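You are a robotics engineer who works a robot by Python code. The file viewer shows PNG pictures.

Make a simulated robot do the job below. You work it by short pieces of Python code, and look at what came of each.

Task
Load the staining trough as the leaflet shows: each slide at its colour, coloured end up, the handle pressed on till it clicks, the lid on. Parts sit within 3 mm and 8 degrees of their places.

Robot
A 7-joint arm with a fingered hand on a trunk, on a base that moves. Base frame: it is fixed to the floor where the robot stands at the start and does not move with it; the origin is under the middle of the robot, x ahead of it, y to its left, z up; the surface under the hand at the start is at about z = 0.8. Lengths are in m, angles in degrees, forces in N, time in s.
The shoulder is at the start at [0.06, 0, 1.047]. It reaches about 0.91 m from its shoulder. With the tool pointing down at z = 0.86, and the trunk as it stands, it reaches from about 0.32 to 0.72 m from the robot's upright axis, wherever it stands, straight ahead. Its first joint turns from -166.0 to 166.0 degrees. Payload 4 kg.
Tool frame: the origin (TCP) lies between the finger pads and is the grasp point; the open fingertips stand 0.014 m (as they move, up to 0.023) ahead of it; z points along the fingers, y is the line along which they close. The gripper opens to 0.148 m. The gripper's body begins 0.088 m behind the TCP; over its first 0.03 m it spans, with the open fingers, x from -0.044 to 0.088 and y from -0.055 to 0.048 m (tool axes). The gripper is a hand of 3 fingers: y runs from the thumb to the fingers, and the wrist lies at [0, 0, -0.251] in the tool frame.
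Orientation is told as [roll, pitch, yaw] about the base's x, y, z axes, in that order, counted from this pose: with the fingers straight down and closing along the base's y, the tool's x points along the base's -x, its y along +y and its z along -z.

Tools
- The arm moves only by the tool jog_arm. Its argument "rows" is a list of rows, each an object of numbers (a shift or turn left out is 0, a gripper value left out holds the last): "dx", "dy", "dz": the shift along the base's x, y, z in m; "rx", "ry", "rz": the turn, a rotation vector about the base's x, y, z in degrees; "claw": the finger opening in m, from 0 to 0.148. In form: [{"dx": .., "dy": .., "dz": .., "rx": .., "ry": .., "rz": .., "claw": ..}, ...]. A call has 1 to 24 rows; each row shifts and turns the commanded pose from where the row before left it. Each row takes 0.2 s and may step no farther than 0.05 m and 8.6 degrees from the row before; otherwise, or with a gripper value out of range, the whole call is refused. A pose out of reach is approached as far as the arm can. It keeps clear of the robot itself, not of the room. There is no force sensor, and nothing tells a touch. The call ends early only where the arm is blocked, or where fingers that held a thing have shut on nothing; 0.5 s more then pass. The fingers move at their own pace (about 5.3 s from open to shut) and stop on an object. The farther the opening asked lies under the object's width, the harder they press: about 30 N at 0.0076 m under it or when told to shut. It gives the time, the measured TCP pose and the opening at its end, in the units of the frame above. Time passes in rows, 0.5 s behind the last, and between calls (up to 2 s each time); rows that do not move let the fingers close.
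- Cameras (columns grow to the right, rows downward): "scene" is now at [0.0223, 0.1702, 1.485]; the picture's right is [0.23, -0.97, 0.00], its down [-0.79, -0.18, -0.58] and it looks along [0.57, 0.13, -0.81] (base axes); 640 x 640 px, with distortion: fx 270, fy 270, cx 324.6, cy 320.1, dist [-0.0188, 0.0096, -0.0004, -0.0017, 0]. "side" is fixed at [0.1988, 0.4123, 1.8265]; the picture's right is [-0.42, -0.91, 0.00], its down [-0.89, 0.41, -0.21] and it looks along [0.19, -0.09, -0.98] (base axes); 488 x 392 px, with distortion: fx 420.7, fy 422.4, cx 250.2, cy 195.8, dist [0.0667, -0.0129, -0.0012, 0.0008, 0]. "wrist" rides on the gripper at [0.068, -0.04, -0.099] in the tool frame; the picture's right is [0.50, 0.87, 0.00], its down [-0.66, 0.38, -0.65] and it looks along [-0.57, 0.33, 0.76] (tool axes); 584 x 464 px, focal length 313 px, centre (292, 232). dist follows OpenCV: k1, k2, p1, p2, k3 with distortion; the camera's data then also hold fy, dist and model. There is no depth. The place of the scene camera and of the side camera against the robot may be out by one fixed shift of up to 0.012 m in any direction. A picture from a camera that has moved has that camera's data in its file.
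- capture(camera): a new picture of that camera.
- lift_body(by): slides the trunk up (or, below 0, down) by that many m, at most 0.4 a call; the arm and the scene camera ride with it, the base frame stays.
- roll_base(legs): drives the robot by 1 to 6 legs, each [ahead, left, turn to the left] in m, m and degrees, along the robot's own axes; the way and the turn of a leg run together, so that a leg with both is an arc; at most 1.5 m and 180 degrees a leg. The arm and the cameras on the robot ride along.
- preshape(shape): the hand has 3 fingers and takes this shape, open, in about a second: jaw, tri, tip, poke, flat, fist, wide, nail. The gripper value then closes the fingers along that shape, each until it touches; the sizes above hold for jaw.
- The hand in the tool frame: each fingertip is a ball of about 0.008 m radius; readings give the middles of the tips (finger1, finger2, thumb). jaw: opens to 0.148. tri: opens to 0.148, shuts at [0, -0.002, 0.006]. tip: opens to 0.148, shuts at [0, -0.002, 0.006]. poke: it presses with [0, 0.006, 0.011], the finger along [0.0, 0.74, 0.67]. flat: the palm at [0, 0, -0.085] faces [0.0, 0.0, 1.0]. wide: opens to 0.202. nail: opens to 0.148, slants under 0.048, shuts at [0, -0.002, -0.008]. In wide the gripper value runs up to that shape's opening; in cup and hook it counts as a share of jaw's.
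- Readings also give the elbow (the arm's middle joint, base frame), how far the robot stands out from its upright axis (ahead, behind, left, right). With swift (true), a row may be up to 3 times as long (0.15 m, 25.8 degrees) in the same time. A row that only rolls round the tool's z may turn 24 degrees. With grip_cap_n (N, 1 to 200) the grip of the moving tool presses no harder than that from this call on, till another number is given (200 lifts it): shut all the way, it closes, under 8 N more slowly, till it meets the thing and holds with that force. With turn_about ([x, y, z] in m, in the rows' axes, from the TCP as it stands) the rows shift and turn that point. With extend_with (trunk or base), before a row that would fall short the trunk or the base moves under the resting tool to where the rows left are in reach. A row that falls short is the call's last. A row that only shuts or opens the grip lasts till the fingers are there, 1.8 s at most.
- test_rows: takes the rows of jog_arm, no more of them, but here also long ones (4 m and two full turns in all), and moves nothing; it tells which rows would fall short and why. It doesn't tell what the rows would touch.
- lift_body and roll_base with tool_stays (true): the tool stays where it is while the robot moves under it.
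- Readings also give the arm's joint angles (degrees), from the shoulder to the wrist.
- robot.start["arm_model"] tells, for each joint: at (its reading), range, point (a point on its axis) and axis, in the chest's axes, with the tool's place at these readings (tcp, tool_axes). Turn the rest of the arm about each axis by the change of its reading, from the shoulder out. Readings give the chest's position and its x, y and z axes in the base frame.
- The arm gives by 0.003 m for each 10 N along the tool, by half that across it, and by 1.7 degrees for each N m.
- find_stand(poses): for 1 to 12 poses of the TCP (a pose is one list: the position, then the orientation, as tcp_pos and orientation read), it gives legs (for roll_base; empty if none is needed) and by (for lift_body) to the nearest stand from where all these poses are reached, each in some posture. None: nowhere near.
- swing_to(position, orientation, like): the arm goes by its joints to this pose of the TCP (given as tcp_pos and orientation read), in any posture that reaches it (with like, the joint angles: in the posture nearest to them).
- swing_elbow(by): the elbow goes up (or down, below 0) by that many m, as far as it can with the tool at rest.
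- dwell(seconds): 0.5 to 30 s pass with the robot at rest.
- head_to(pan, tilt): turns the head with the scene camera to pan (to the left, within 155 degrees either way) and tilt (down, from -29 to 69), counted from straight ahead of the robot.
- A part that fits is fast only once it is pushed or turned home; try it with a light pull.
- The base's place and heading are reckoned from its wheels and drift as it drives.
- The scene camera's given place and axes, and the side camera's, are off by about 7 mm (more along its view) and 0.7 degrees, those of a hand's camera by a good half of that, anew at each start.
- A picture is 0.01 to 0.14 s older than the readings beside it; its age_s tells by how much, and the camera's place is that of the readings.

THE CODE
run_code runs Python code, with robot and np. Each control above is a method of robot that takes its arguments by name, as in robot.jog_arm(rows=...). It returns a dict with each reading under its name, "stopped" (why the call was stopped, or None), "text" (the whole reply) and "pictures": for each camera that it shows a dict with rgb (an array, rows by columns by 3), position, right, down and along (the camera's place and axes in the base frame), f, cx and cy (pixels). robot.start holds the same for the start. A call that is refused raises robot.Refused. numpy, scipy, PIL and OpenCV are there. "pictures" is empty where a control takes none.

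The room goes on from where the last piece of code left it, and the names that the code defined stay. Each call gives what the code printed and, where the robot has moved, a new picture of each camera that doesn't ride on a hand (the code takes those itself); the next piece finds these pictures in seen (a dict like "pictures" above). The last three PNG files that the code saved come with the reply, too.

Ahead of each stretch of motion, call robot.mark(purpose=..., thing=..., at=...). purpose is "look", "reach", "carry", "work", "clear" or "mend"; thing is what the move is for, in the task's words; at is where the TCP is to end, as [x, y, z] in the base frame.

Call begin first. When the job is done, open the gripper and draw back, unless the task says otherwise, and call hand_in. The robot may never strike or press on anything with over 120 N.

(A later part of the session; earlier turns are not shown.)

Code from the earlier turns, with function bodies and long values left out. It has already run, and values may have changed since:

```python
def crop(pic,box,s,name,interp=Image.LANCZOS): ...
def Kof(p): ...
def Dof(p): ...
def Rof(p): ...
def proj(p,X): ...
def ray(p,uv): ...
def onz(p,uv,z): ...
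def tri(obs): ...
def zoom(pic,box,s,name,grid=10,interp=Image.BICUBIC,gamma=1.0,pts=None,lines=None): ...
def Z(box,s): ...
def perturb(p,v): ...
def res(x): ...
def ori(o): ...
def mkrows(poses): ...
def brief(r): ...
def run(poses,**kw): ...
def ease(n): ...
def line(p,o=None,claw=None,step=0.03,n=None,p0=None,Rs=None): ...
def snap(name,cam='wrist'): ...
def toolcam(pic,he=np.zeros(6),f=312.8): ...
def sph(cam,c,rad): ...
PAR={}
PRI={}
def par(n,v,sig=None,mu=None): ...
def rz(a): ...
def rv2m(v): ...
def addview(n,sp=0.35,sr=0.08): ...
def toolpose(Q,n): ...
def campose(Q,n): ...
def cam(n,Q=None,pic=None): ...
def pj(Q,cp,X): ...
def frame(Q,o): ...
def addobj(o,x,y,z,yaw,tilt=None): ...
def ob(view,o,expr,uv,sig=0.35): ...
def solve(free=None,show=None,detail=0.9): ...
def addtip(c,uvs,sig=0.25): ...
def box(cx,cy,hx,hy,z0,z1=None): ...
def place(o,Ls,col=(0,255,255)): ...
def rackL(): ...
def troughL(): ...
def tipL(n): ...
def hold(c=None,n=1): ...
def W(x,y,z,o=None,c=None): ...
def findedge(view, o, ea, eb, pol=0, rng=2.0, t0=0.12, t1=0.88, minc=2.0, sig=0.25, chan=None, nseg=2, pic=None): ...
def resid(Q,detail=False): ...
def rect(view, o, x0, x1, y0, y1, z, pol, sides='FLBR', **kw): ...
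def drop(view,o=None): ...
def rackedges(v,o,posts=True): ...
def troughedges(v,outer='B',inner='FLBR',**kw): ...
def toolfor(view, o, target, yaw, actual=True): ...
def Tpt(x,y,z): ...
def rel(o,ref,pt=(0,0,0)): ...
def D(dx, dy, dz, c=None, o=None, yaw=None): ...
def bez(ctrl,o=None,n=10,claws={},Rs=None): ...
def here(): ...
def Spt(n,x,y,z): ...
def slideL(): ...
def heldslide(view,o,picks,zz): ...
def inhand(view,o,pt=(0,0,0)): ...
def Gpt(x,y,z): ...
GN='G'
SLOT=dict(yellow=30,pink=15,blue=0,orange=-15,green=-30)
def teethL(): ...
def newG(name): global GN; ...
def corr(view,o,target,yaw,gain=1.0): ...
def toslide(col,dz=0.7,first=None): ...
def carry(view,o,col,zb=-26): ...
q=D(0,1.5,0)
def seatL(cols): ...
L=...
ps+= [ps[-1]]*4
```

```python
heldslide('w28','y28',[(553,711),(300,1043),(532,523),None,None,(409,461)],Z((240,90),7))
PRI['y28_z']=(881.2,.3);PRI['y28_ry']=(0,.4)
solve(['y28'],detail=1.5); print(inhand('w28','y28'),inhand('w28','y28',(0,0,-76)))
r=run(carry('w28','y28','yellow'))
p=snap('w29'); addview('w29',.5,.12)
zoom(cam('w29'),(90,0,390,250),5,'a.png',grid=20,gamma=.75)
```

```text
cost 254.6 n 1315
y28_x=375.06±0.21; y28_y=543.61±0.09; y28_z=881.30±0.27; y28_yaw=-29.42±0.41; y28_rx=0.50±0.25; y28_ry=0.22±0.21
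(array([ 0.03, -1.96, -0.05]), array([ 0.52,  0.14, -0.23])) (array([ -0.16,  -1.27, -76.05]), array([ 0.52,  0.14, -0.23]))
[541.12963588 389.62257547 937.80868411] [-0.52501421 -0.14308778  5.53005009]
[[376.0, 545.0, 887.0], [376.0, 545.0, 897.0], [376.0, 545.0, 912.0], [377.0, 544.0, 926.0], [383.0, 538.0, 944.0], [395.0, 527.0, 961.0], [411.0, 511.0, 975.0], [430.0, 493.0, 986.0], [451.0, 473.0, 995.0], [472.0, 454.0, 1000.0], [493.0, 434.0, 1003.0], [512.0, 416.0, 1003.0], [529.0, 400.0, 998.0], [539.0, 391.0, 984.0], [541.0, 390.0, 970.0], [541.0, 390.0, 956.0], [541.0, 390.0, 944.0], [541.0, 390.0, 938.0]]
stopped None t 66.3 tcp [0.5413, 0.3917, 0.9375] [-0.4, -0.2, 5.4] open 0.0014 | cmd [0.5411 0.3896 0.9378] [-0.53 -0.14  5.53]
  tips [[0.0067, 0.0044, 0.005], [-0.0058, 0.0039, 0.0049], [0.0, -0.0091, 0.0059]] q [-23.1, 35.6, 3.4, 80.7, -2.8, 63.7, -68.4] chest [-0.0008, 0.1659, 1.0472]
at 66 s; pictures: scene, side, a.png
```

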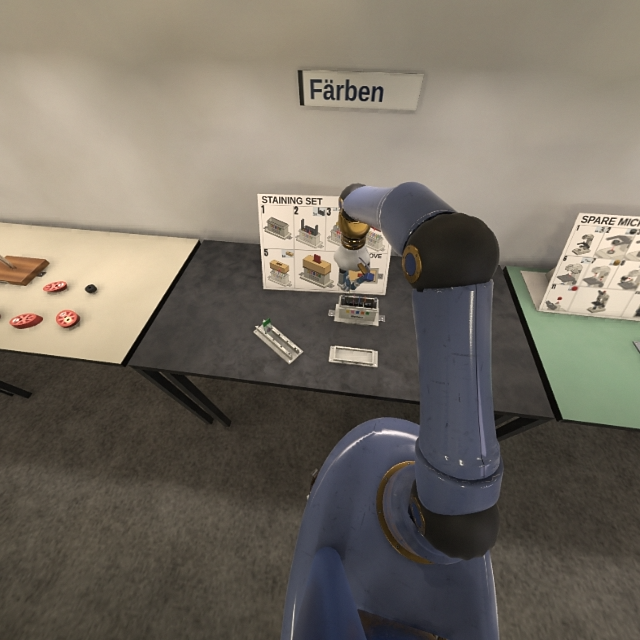

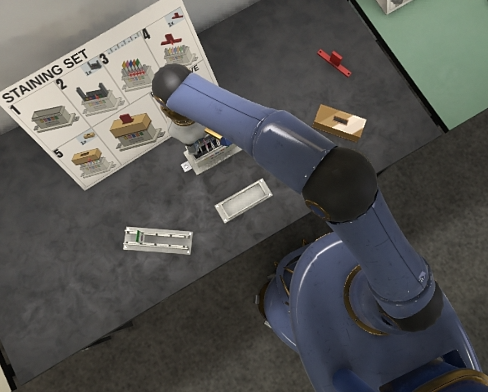

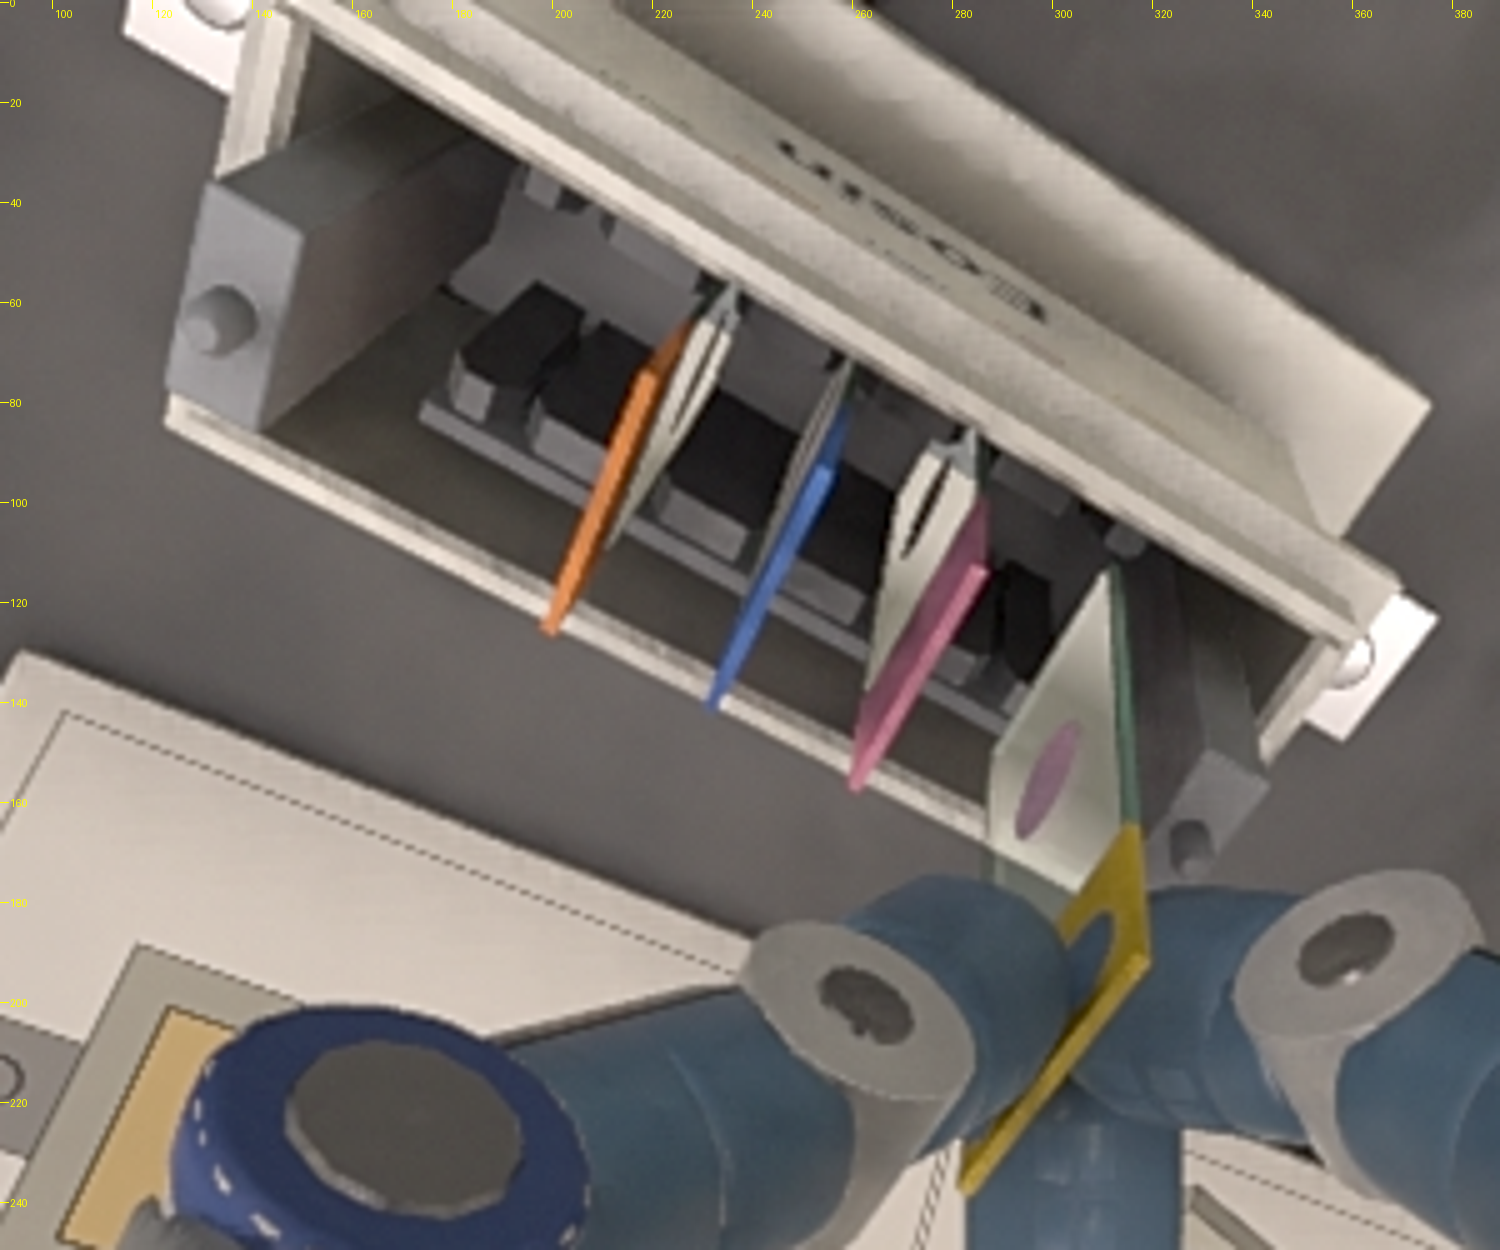

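```python
a=Z((90,0),5); newG('G4')
for ex,q in [('-Tbw,Tbl,Tbz',(1433,405)),('Tfw,-Tfl,Tfz',(163,424)),('Tew,-Tel,Tez',(123,36)),('-Tew,Tel,Tez',(1438,618)),('Tew,Tel,Tez',(1342,742)),('-Tw,Tl,Tbz',(1281,439))]: ob('w29','T',ex,a(*q),.4 if 'Tfw' not in ex else 2)
for ex,q in [('-Rpw,-Rpo,0',(208,181)),('-Rpw,-Rpi,0',(304,235)),('Rpw,-Rpo,0',(165,383)),('Rpw,-Rpi,0',(258,431)),('Rwo,-Rwl,Rwz',(418,415)),('-Rpw,Rpi,0',(1211,749)),('-Rpw,Rpo,0',(1271,785))]: ob('w29',GN,ex,a(*q),.4)
par('Pz',5,3)
ob('w29',GN,'0,-(Rpo+Rpi)/2,Pz',a(202,333));ob('w29',GN,'0,(Rpo+Rpi)/2,Pz',a(1196,864));ob('w24','G3','0,-(Rpo+Rpi)/2,Pz',Z((150,0),5)(259,554));ob('w3','R','0,-(Rpo+Rpi)/2,Pz',Z((195,5),6)(102,589))
heldslide('w29','y29',[(1143,958),(962,1192),(1131,824),(1115,567),(995,750),(1048,780)],a)
for o,y,qs in [('so4',-15,[(650,372),(547,634)]),('sb4',0,[(826,467),(709,712)]),('sp4',15,[(981,565),(854,792)])]:
    addobj(o,*Gpt(0,y,-2),5.3)
    ob('w29',o,'-Sw,0,0',a(*qs[0]));ob('w29',o,'Sw,0,0',a(*qs[1]))
solve(['w29','y29',GN,'so4','sb4','sp4','Pz'],detail=1.4)
print(inhand('w29','y29'),inhand('w29','y29',(0,0,-76)),rel(GN,'T'));print([rel(o,GN)[0] for o in['so4','sb4','sp4']])
print('bottom',rel('y29',GN,(0,0,-76)),'top',rel('y29',GN))
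```

```text
cost 284.0 n 1402
w29_0=0.67±0.28; w29_1=0.29±0.27; w29_2=0.45±0.20; w29_3=0.04±0.09; w29_4=-0.11±0.11; w29_5=-0.01±0.07; G4_x=543.71±0.22; G4_y=357.17±0.20; G4_z=887.79±0.10; G4_yaw=5.16±0.11; Pz=6.46±0.22; y29_x=542.67±0.45; y29_y=388.74±0.40; y29_z=937.54±0.67; y29_yaw=4.87±0.37; y29_rx=0.72±0.19; y29_ry=0.35±0.22; so4_x=544.76±0.59; so4_y=340.99±0.23; so4_z=888.83±1.29; so4_yaw=5.20±0.45; sb4_x=542.63±0.59; sb4_y=356.98±0.26; sb4_z=889.22±1.33; sb4_yaw=5.30±0.48; sp4_x=541.89±0.60; sp4_y=372.86±0.36; sp4_z=888.93±1.39; sp4_yaw=5.45±0.52
(array([ 0.49, -1.89, -0.79]), array([ 1.18,  0.64, -0.59])) (array([ -0.35,  -0.31, -76.77]), array([ 1.18,  0.64, -0.59])) (array([-0.66, -0.58, 19.03]), array([ 0.  ,  0.  , -0.45]))
[array([ -0.41, -16.21,   1.05]), array([-1.09, -0.09,  1.43]), array([-0.4 , 15.79,  1.14])]
bottom (array([  1.34,  32.5 , -26.25]), array([ 0.72,  0.35, -0.29])) top (array([ 1.81, 31.54, 49.75]), array([ 0.72,  0.35, -0.29]))
at 66 s; pictures: none, as the robot has not moved
```

```python
e,RR=corr('w29','y29',Gpt(0,30,12.4),5.2,.92)
h=here()[2]-e[2]; print(e,h)
r=run([W(*(e+[0,0,dz]),RR) for dz in [h-2,h-6,h-12,h-19,10,3,0]])
p=snap('w30')
zoom(p,(180,60,420,280),4,'a.png',grid=20,gamma=.8)
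```

```text
corr [ -1.54  -1.55 -37.37] [-0.63 -0.38  0.3 ]
[539.58614895 388.06946142 900.43435417] 37.374329941189444
stopped None t 68.2 tcp [0.5394, 0.3889, 0.9007] [-1.3, -0.4, 6.0] open 0.0014 | cmd [0.5396 0.3881 0.9004] [-1.19 -0.46  5.84]
  tips [[0.0067, 0.0044, 0.005], [-0.0058, 0.0039, 0.0049], [0.0, -0.0091, 0.0059]] q [-23.5, 37.9, 3.2, 83.9, -3.9, 58.4, -67.9] chest [-0.0009, 0.1658, 1.0472]
at 68 s; pictures: scene, side, a.png
```

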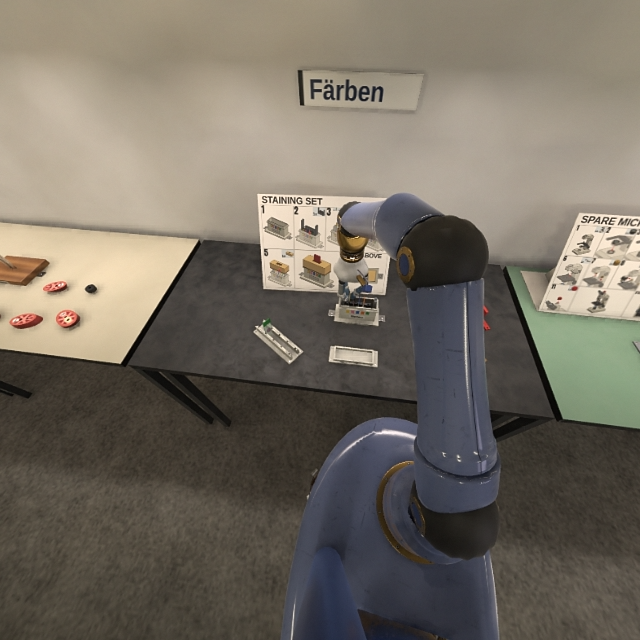

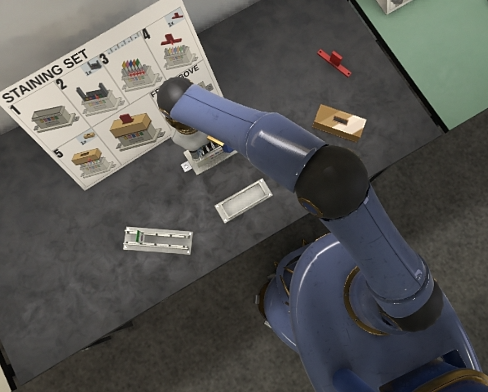

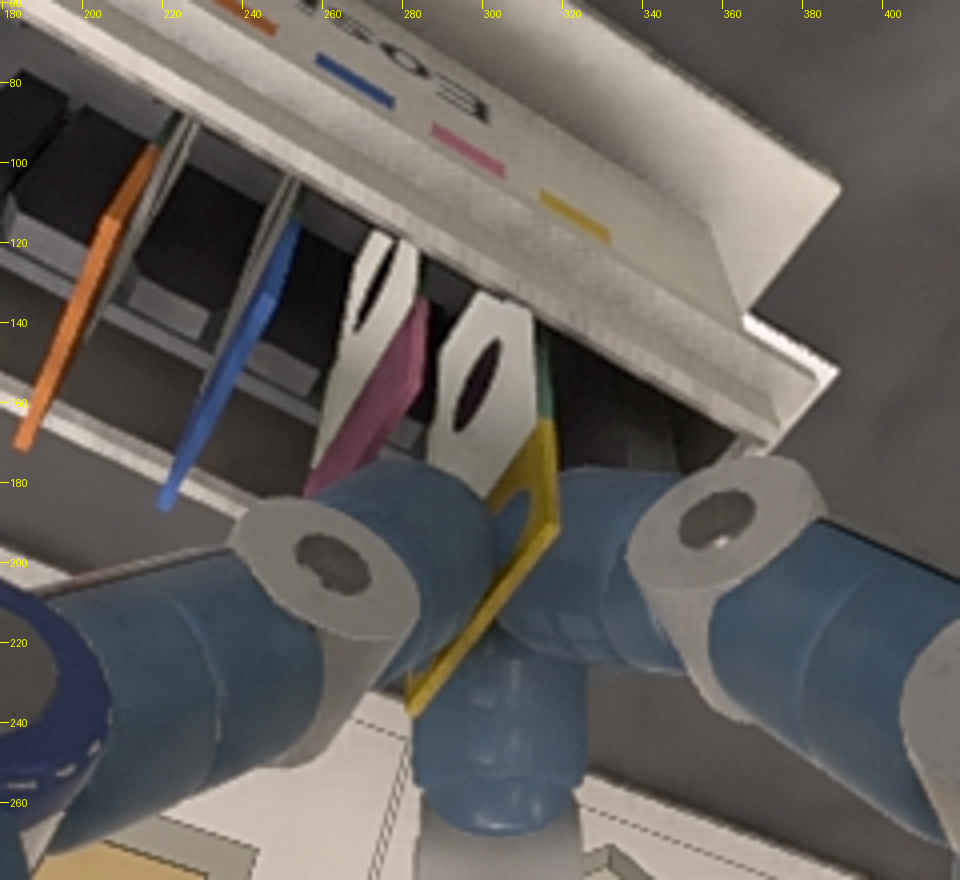

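```python
robot.mark(purpose='clear',thing='yellow slide',at=[0.5395,0.3886,0.915])
q=D(0,.6,0); r=run([D(0,.5,0,0.014),q,q])
p=snap('w31'); addview('w31',.5,.12)
zoom(cam('w31'),(140,60,420,280),4,'a.png',grid=20,gamma=.8,lines=seatL(['blue','orange','pink','yellow']))
```

```text
stopped None t 69.7 tcp [0.5394, 0.389, 0.9004] [-1.3, -0.4, 6.0] open 0.0139 | cmd [0.5395 0.3887 0.9004] [-1.19 -0.46  5.84]
  tips [[0.0132, 0.0071, 0.0053], [-0.0124, 0.0075, 0.0056], [-0.0002, -0.015, 0.0058]] q [-23.5, 37.9, 3.2, 83.9, -4.0, 58.4, -67.9] chest [-0.0009, 0.1658, 1.0472]
at 70 s; pictures: scene, side, a.png
```

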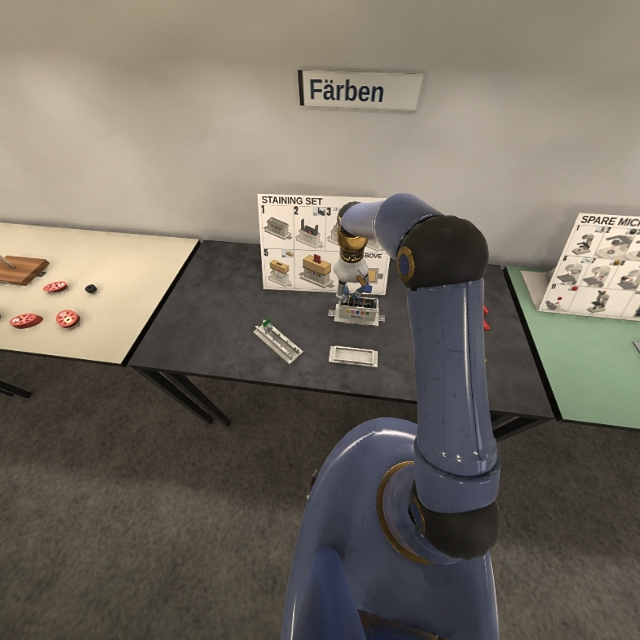

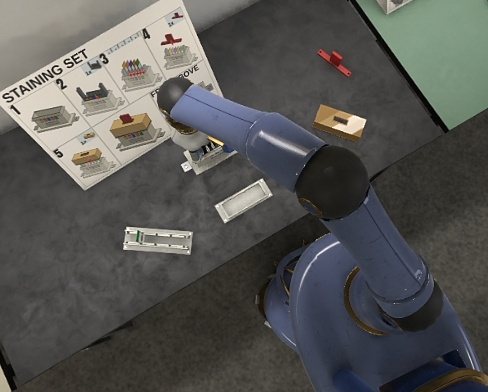

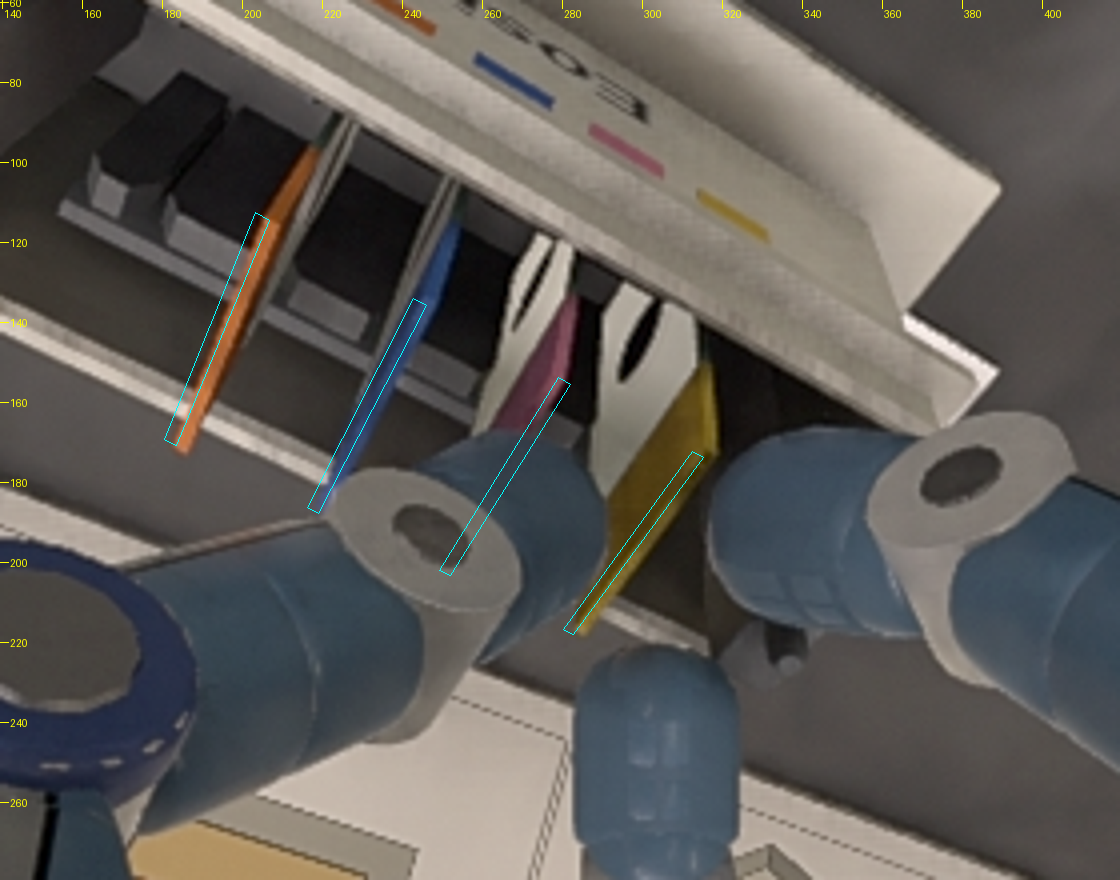

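```python
r=run(toslide('green',0.5,[D(0,0,7,0.020)]))
p=snap('w32'); addview('w32',.5,.12)
zoom(cam('w32'),(180,60,440,300),4,'a.png',grid=20,gamma=.8,lines=tipL('w32')+place('green',slideL()))
```

```text
[409.3027685  604.63177437 881.73580086]
[[540.0, 389.0, 907.0], [535.0, 396.0, 920.0], [525.0, 413.0, 929.0], [512.0, 435.0, 935.0], [497.0, 459.0, 939.0], [481.0, 486.0, 940.0], [464.0, 513.0, 940.0], [448.0, 540.0, 937.0], [434.0, 564.0, 931.0], [421.0, 585.0, 922.0], [412.0, 600.0, 909.0], [409.0, 605.0, 895.0], [409.0, 605.0, 886.0], [409.0, 605.0, 882.0]]
stopped None t 72.8 tcp [0.4103, 0.6062, 0.8833] [-0.4, 0.0, -29.3] open 0.0196 | cmd [0.4093 0.6046 0.8817] [  0.    0.  -29.3]
  tips [[0.0165, 0.0086, 0.0063], [-0.0154, 0.0094, 0.0061], [-0.0006, -0.0185, 0.0062]] q [-52.6, 45.0, -1.7, 74.1, 1.3, 61.3, -10.0] chest [-0.0009, 0.166, 1.047]
at 73 s; pictures: scene, side, a.png
```

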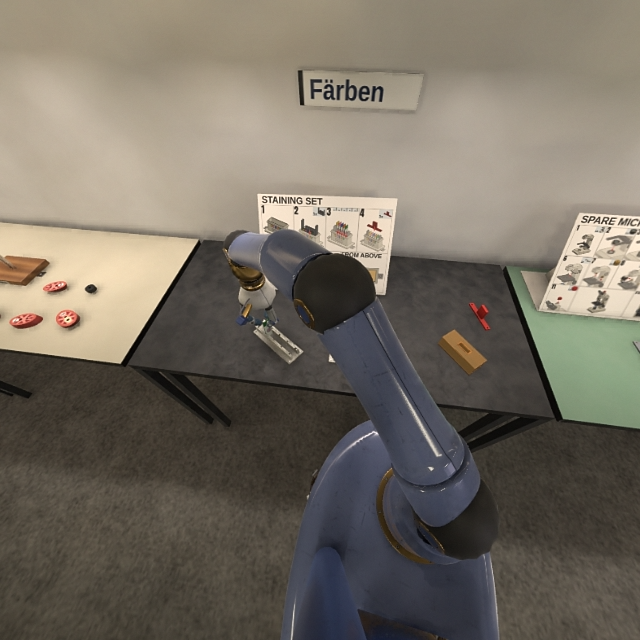

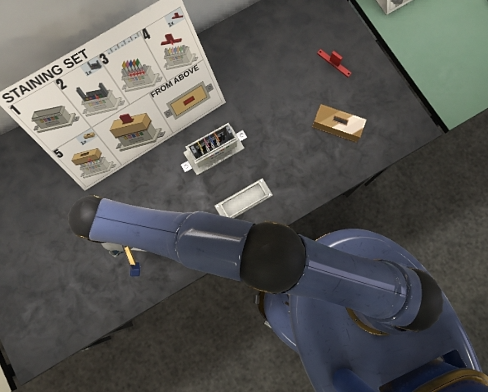

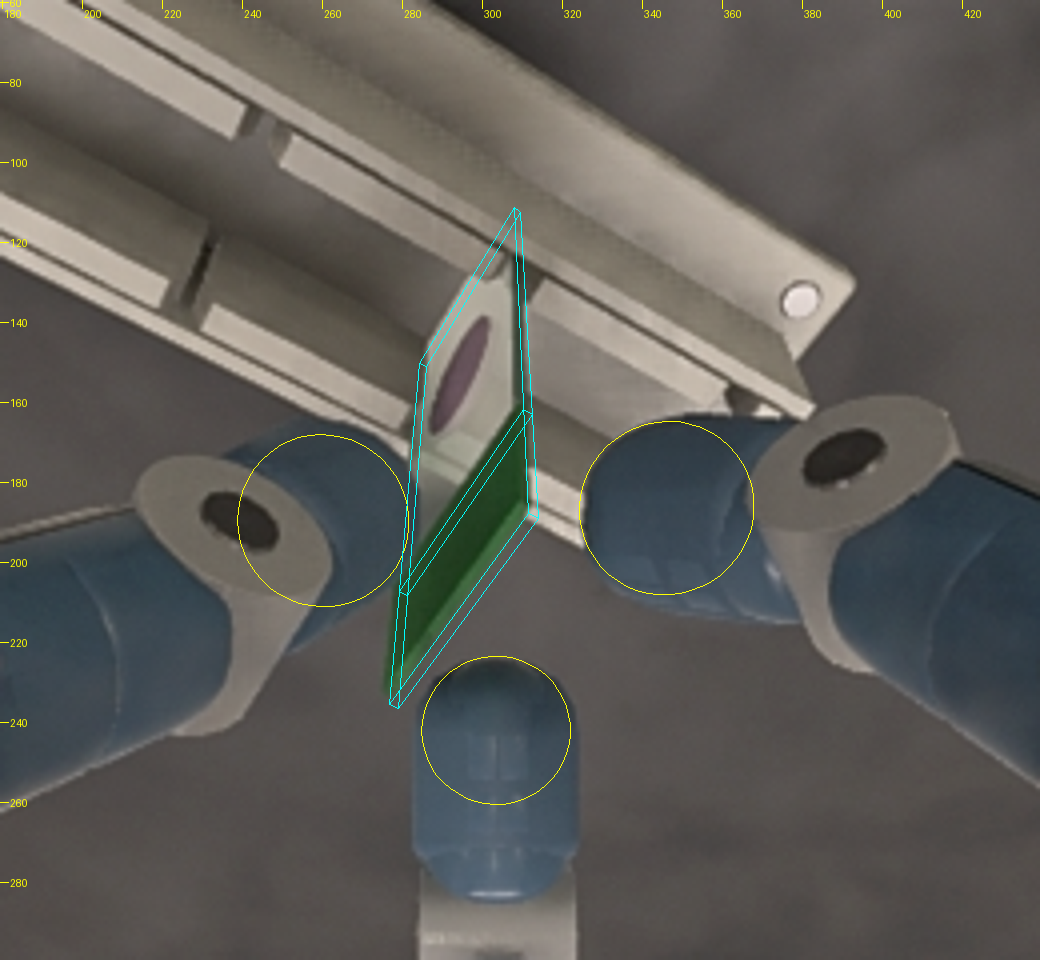

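```python
ps=[D(0,-.8,-.6,0.0,yaw=-29.3),D(0,-1.2,-.9,yaw=-29.3)]; ps+= [ps[-1]]*4
r=run(ps,grip_cap_n=7)
p=snap('w33'); addview('w33',.5,.12)
zoom(cam('w33'),(240,90,370,260),7,'a.png',grid=10,gamma=.7)
```

```text
stopped None t 74.5 tcp [0.41, 0.6035, 0.8804] [-0.4, 0.0, -29.3] open 0.0002 | cmd [0.4087 0.6036 0.8808] [  0.    0.  -29.3]
  tips [[0.0056, 0.0051, 0.0063], [-0.0069, 0.0055, 0.007], [0.0, -0.0064, 0.0067]] q [-52.5, 44.8, -1.7, 74.8, 1.3, 60.8, -10.1] chest [-0.0009, 0.1659, 1.047]
at 74 s; pictures: scene, side, a.png
```

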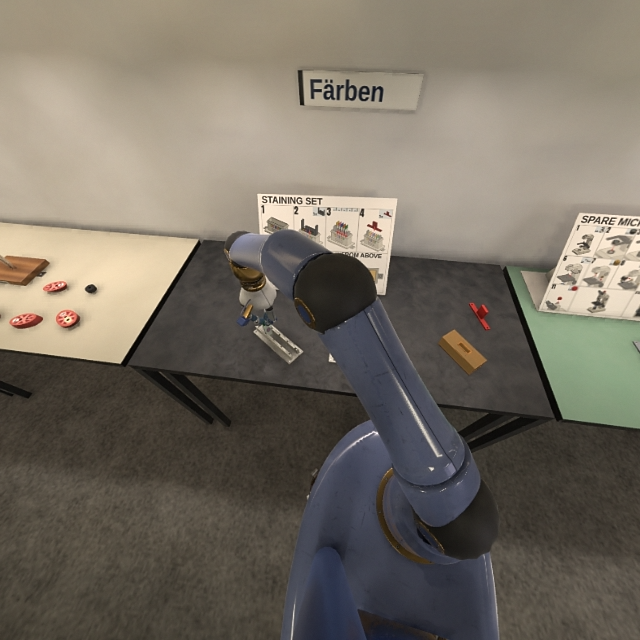

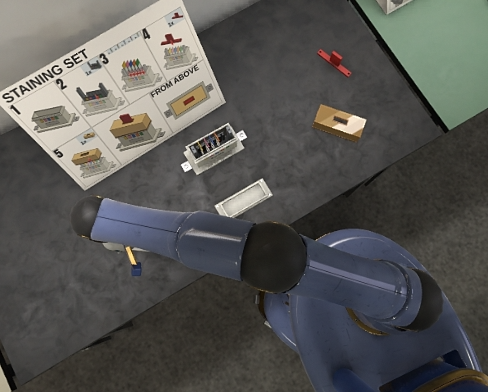

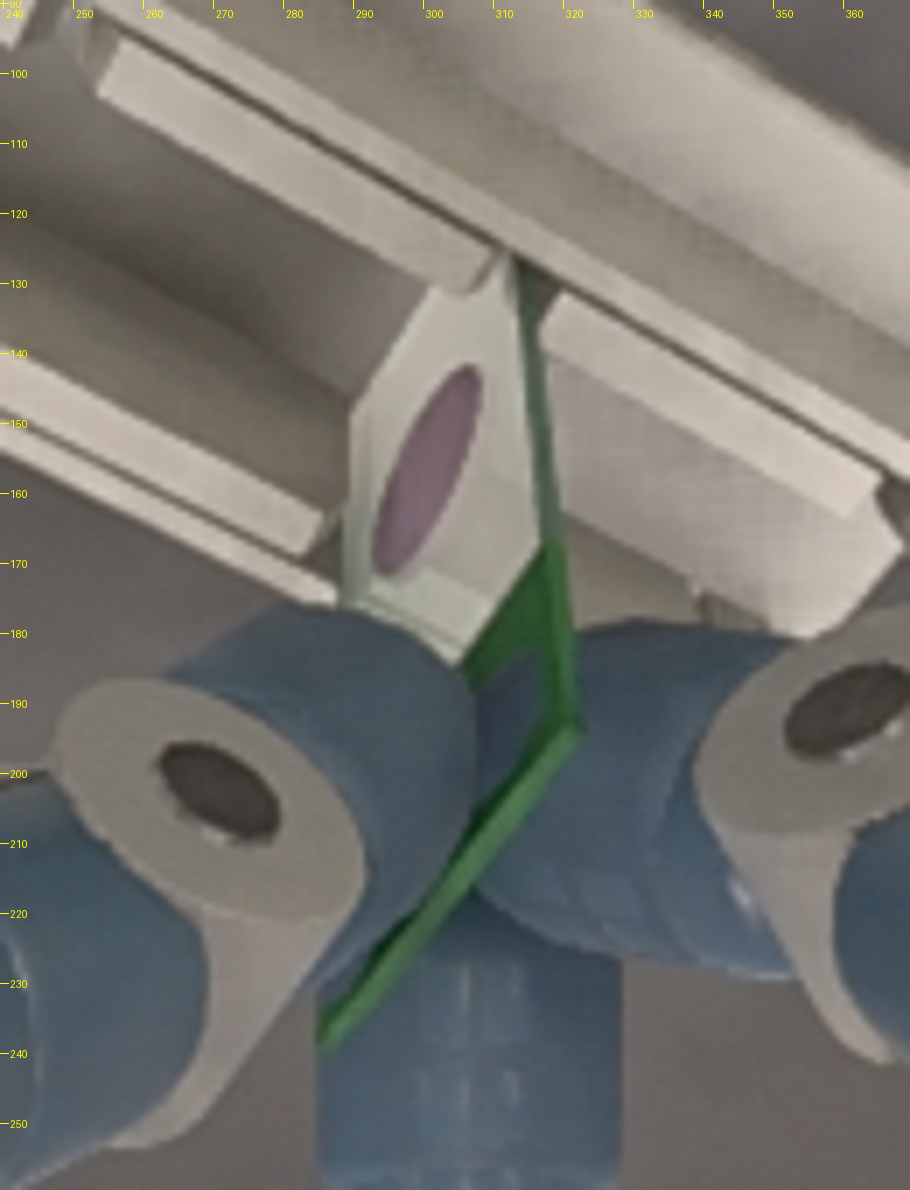

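```python
heldslide('w33','g33',[(575,727),(324,1050),(553,542),None,None,(427,470)],Z((240,90),7))
PRI['g33_z']=(881.2,.3);PRI['g33_ry']=(0,.4)
solve(['g33'],detail=1.5); print(inhand('w33','g33'),inhand('w33','g33',(0,0,-76)))
r=run(carry('w33','g33','green'))
p=snap('w34'); addview('w34',.5,.12)
zoom(cam('w34'),(190,0,490,250),5,'a.png',grid=20,gamma=.75)
```

```text
cost 288.0 n 1434
g33_x=409.36±0.24; g33_y=603.50±0.09; g33_z=880.98±0.30; g33_yaw=-29.52±0.42; g33_rx=0.32±0.25; g33_ry=0.40±0.23
(array([ 0.27, -0.39, -0.14]), array([ 0.49,  0.37, -0.21])) (array([ -0.22,   0.26, -76.13]), array([ 0.49,  0.37, -0.21]))
[546.09848108 328.35996599 937.91940373] [-0.49140134 -0.37358642  5.51087618]
[[409.0, 604.0, 886.0], [409.0, 604.0, 896.0], [409.0, 604.0, 911.0], [410.0, 600.0, 929.0], [417.0, 585.0, 948.0], [427.0, 562.0, 964.0], [439.0, 534.0, 977.0], [454.0, 503.0, 987.0], [469.0, 470.0, 994.0], [485.0, 437.0, 1000.0], [502.0, 405.0, 1003.0], [517.0, 375.0, 1003.0], [532.0, 349.0, 1000.0], [543.0, 332.0, 988.0], [546.0, 328.0, 970.0], [546.0, 328.0, 956.0], [546.0, 328.0, 944.0], [546.0, 328.0, 938.0]]
stopped None t 78.5 tcp [0.5472, 0.33, 0.9382] [-0.9, -0.4, 5.3] open 0.0002 | cmd [0.5461 0.3284 0.9379] [-0.49 -0.37  5.51]
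  tips [[0.0056, 0.0051, 0.0063], [-0.0069, 0.0055, 0.007], [0.0, -0.0064, 0.0067]] q [-19.3, 32.3, -0.2, 86.3, -0.9, 61.2, -75.8] chest [-0.0009, 0.1658, 1.0473]
at 78 s; pictures: scene, side, a.png
```

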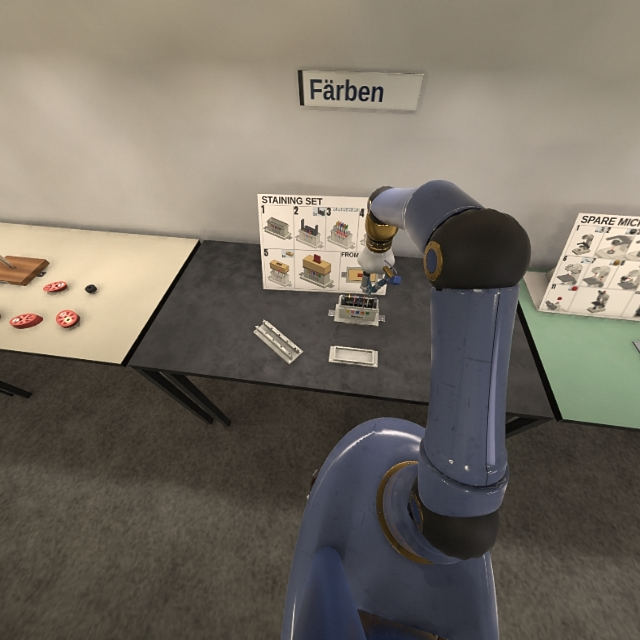

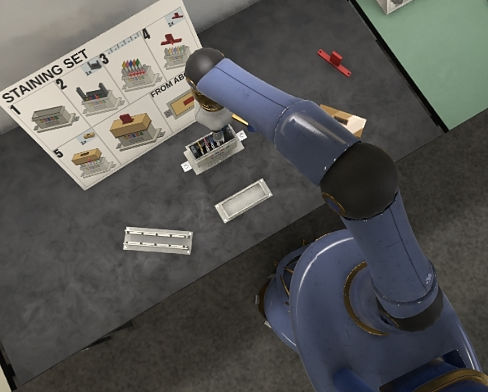

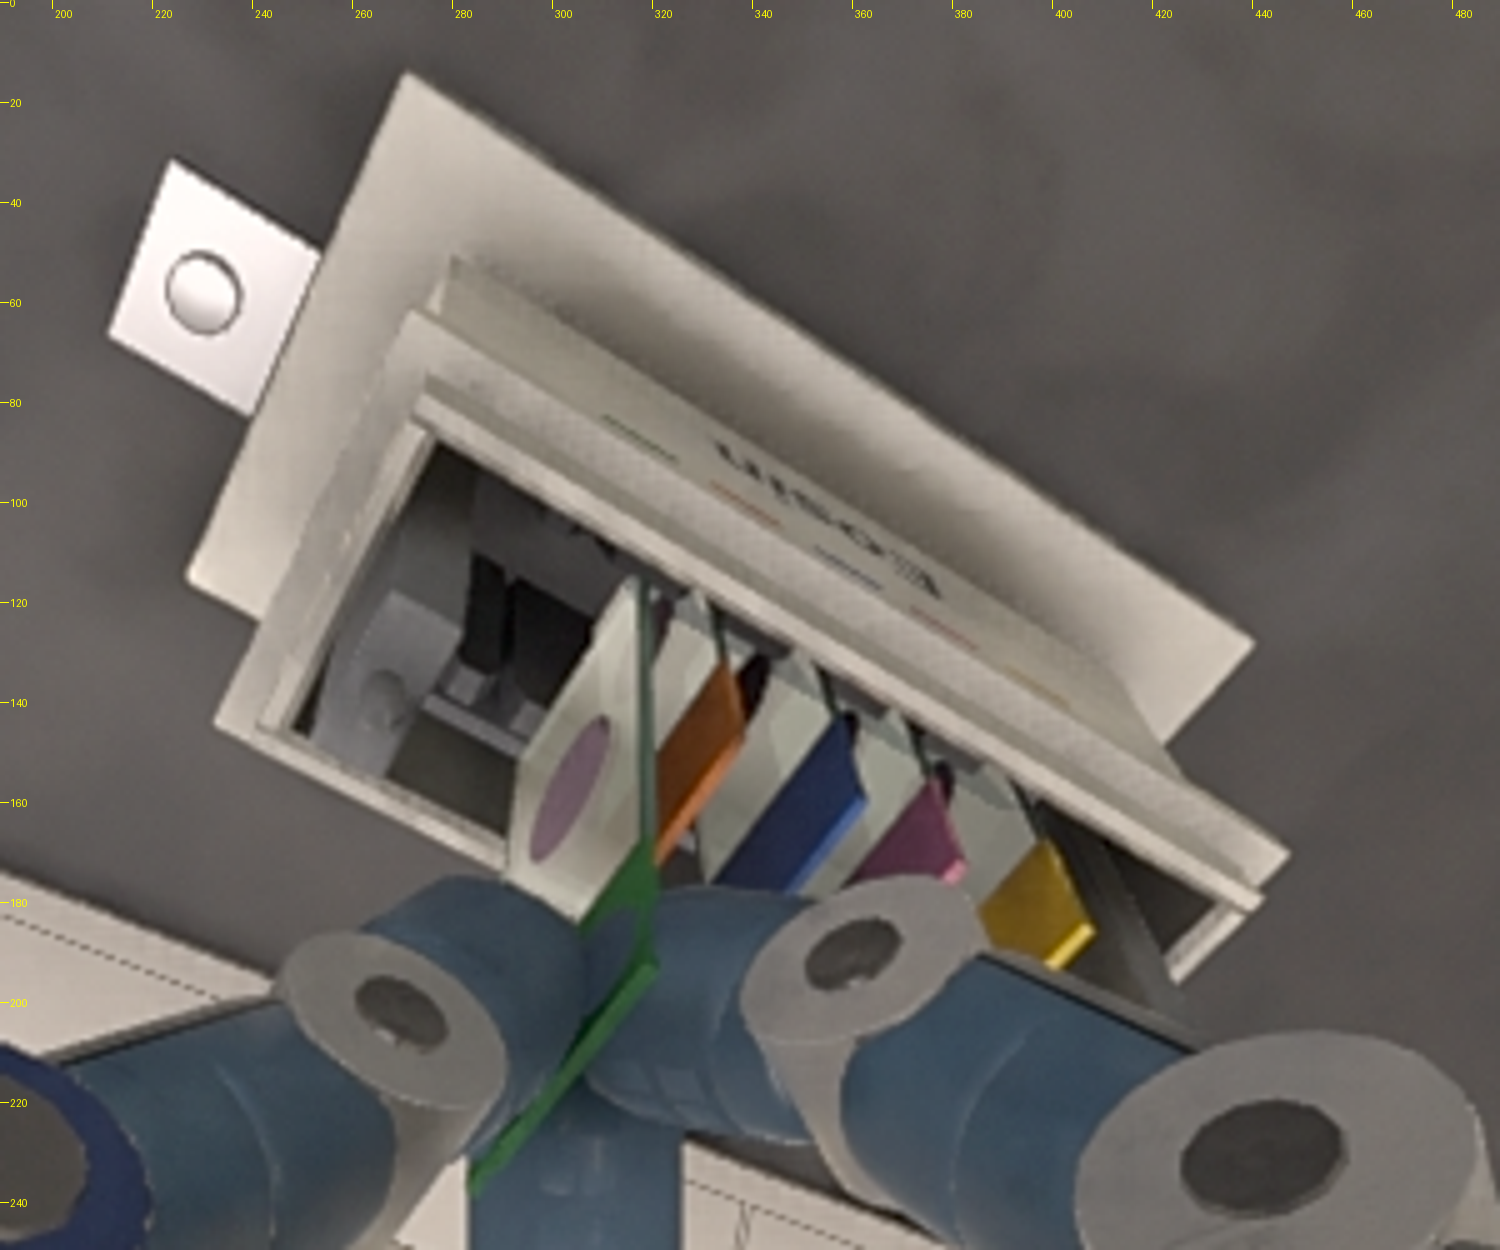

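```python
a=Z((190,0),5); newG('G5')
for ex,q in [('-Tbw,Tbl,Tbz',(1257,643)),('-Tbw,-Tbl,Tbz',(406,71)),('Tbw,-Tbl,Tbz',(185,578)),('-Tfw,Tfl,Tfz',(1292,853)),('Tfw,-Tfl,Tfz',(212,724)),('Tew,-Tel,Tez',(106,333)),('-Tew,-Tel,Tez',(172,159)),('-Tw,-Tl,Tbz',(456,256))]: ob('w34','T',ex,a(*q),.4)
for ex,q in [('-Rpw,-Rpo,0',(394,590)),('-Rpw,-Rpi,0',(465,629)),('Rpw,-Rpo,0',(312,740)),('Rpw,-Rpi,0',(383,776))]: ob('w34',GN,ex,a(*q),.5)
heldslide('w34','g34',[(651,965),(472,1195),(648,838),(643,576),(519,762),(570,789)],a)
solve(['w34','g34',GN],detail=1.4)
print(inhand('w34','g34'),inhand('w34','g34',(0,0,-76)),rel(GN,'T'))
print('bottom',rel('g34',GN,(0,0,-76)),'top',rel('g34',GN))
zoom(cam('w34'),(240,90,420,250),6,'a.png',grid=20,gamma=.75,lines=place('g34',slideL(),(255,0,255))+seatL(['blue','orange','pink','yellow']))
```

```text
cost 302.4 n 1486
w34_0=-0.06±0.23; w34_1=-0.17±0.23; w34_2=0.37±0.27; w34_3=-0.07±0.10; w34_4=0.02±0.10; w34_5=0.06±0.07; G5_x=543.72±0.29; G5_y=357.19±0.20; G5_z=887.78±0.10; G5_yaw=5.19±0.27; g34_x=547.11±0.44; g34_y=328.62±0.38; g34_z=936.75±0.69; g34_yaw=4.71±0.35; g34_rx=2.00±0.19; g34_ry=0.99±0.22
(array([ 1.14, -0.64, -1.52]), array([ 2.76,  1.32, -0.74])) (array([ -0.59,   3.03, -77.41]), array([ 2.76,  1.32, -0.74])) (array([-0.65, -0.57, 19.02]), array([ 0.  ,  0.  , -0.42]))
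bottom (array([ -0.49, -26.09, -26.98]), array([ 2.01,  0.98, -0.48])) top (array([  0.8 , -28.75,  48.97]), array([ 2.01,  0.98, -0.48]))
at 78 s; pictures: a.png
```

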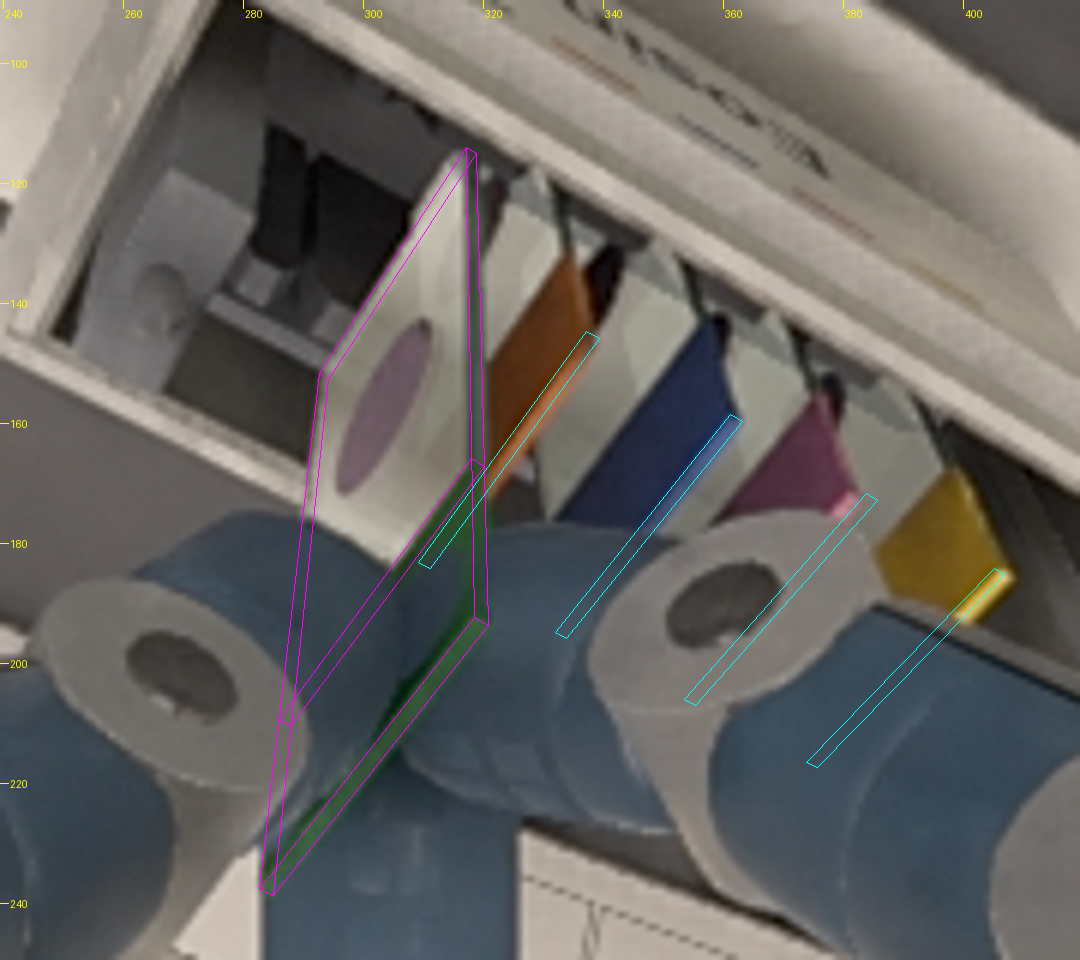

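```python
e,RR=corr('w34','g34',Gpt(0,-30,16.6),5.2,.95)
h=here()[2]-e[2]; print(e,h)
r=run([W(*(e+[0,0,dz]),RR) for dz in [h-1,h-4,h-9,h-15,10,3,0]])
p=snap('w35')
zoom(p,(180,60,420,280),4,'a.png',grid=20,gamma=.8)
```

```text
corr [ -0.68  -1.21 -32.41] [-1.81 -1.1   0.47]
[545.41732683 327.14874743 905.51066414] 32.40873958963766
stopped None t 80.2 tcp [0.5461, 0.3289, 0.9052] [-2.4, -1.4, 6.1] open 0.0002 | cmd [0.5454 0.3271 0.9055] [-2.41 -1.29  6.01]
  tips [[0.0056, 0.0051, 0.0063], [-0.0069, 0.0055, 0.007], [0.0, -0.0064, 0.0067]] q [-20.2, 34.2, -0.6, 89.3, -2.8, 55.7, -74.9] chest [-0.0009, 0.1658, 1.0473]
at 80 s; pictures: scene, side, a.png
```

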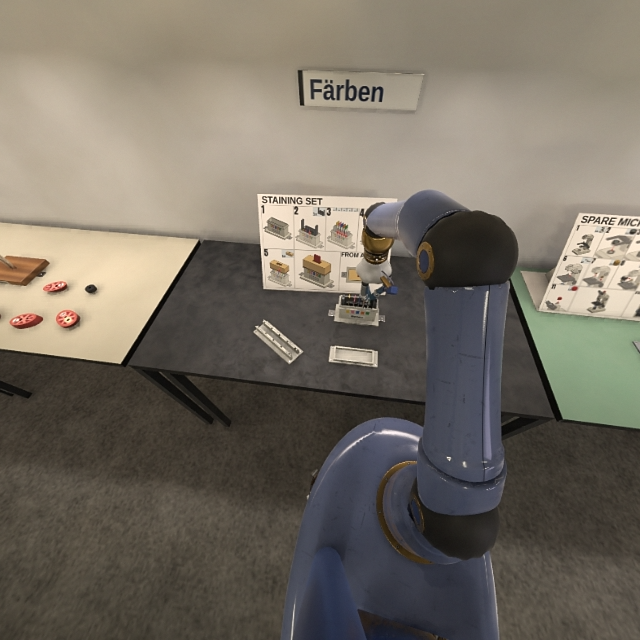

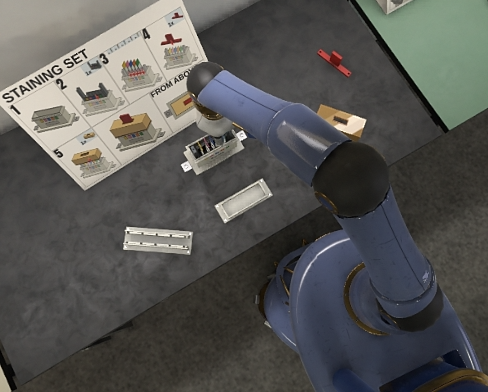

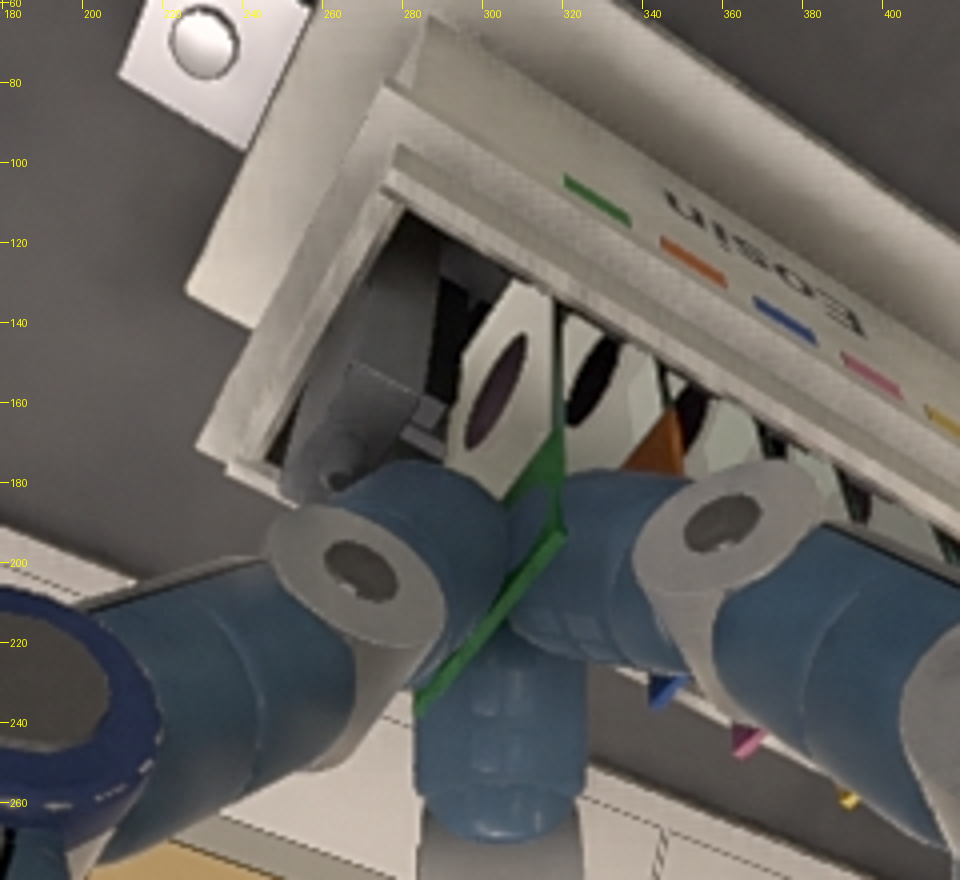

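```python
robot.mark(purpose='clear',thing='green slide',at=[0.545,0.330,0.92])
q=D(0,3,0.3); r=run([D(0,1,0,0.013),D(0,2.5,0),q])
p=snap('w36'); addview('w36',.5,.12)
zoom(cam('w36'),(200,60,480,280),4,'a.png',grid=20,gamma=.8,lines=seatL(list(SLOT)))
solve(show=['he','f','T_','H','L','B_z'],detail=1.6)
```

```text
stopped None t 81.3 tcp [0.5462, 0.3331, 0.9054] [-2.4, -1.4, 6.1] open 0.0143 | cmd [0.5451 0.3301 0.9058] [-2.41 -1.29  6.01]
  tips [[0.0115, 0.0079, 0.0062], [-0.0137, 0.0075, 0.0059], [-0.0004, -0.0147, 0.0062]] q [-20.5, 34.3, -0.5, 89.1, -2.9, 55.8, -74.5] chest [-0.0009, 0.1658, 1.0473]
cost 283.3 n 1492
he0=-4.23±0.21; he1=-0.37±0.26; he2=7.54±0.39; he3=-0.22±0.06; he4=-0.22±0.06; he5=0.01±0.06; f=313.58±0.45; T_x=543.93±0.26; T_y=357.90±0.21; T_z=868.81±0.36; T_yaw=5.69±0.07; B_z=802.39±0.59; L_x=469.67±0.74; L_y=42.94±0.48; L_z=842.05±1.43; L_yaw=-45.26±0.15; Lw=24.79±0.18; Ll=59.39±0.26; Lh=38.65±0.85; Lsw=5.76±0.18; Lsl=17.24±0.19; H_x=628.98±1.23; H_y=-28.02±0.68; H_z=806.99±1.62; H_yaw=-65.76±0.23; Hw=7.41±0.24; Hl=53.21±0.36; Htw=3.82±0.16; Htl=14.77±0.21; Hth=36.86±0.45; Hb=5.03±1.22
at 81 s; pictures: scene, side, a.png
```

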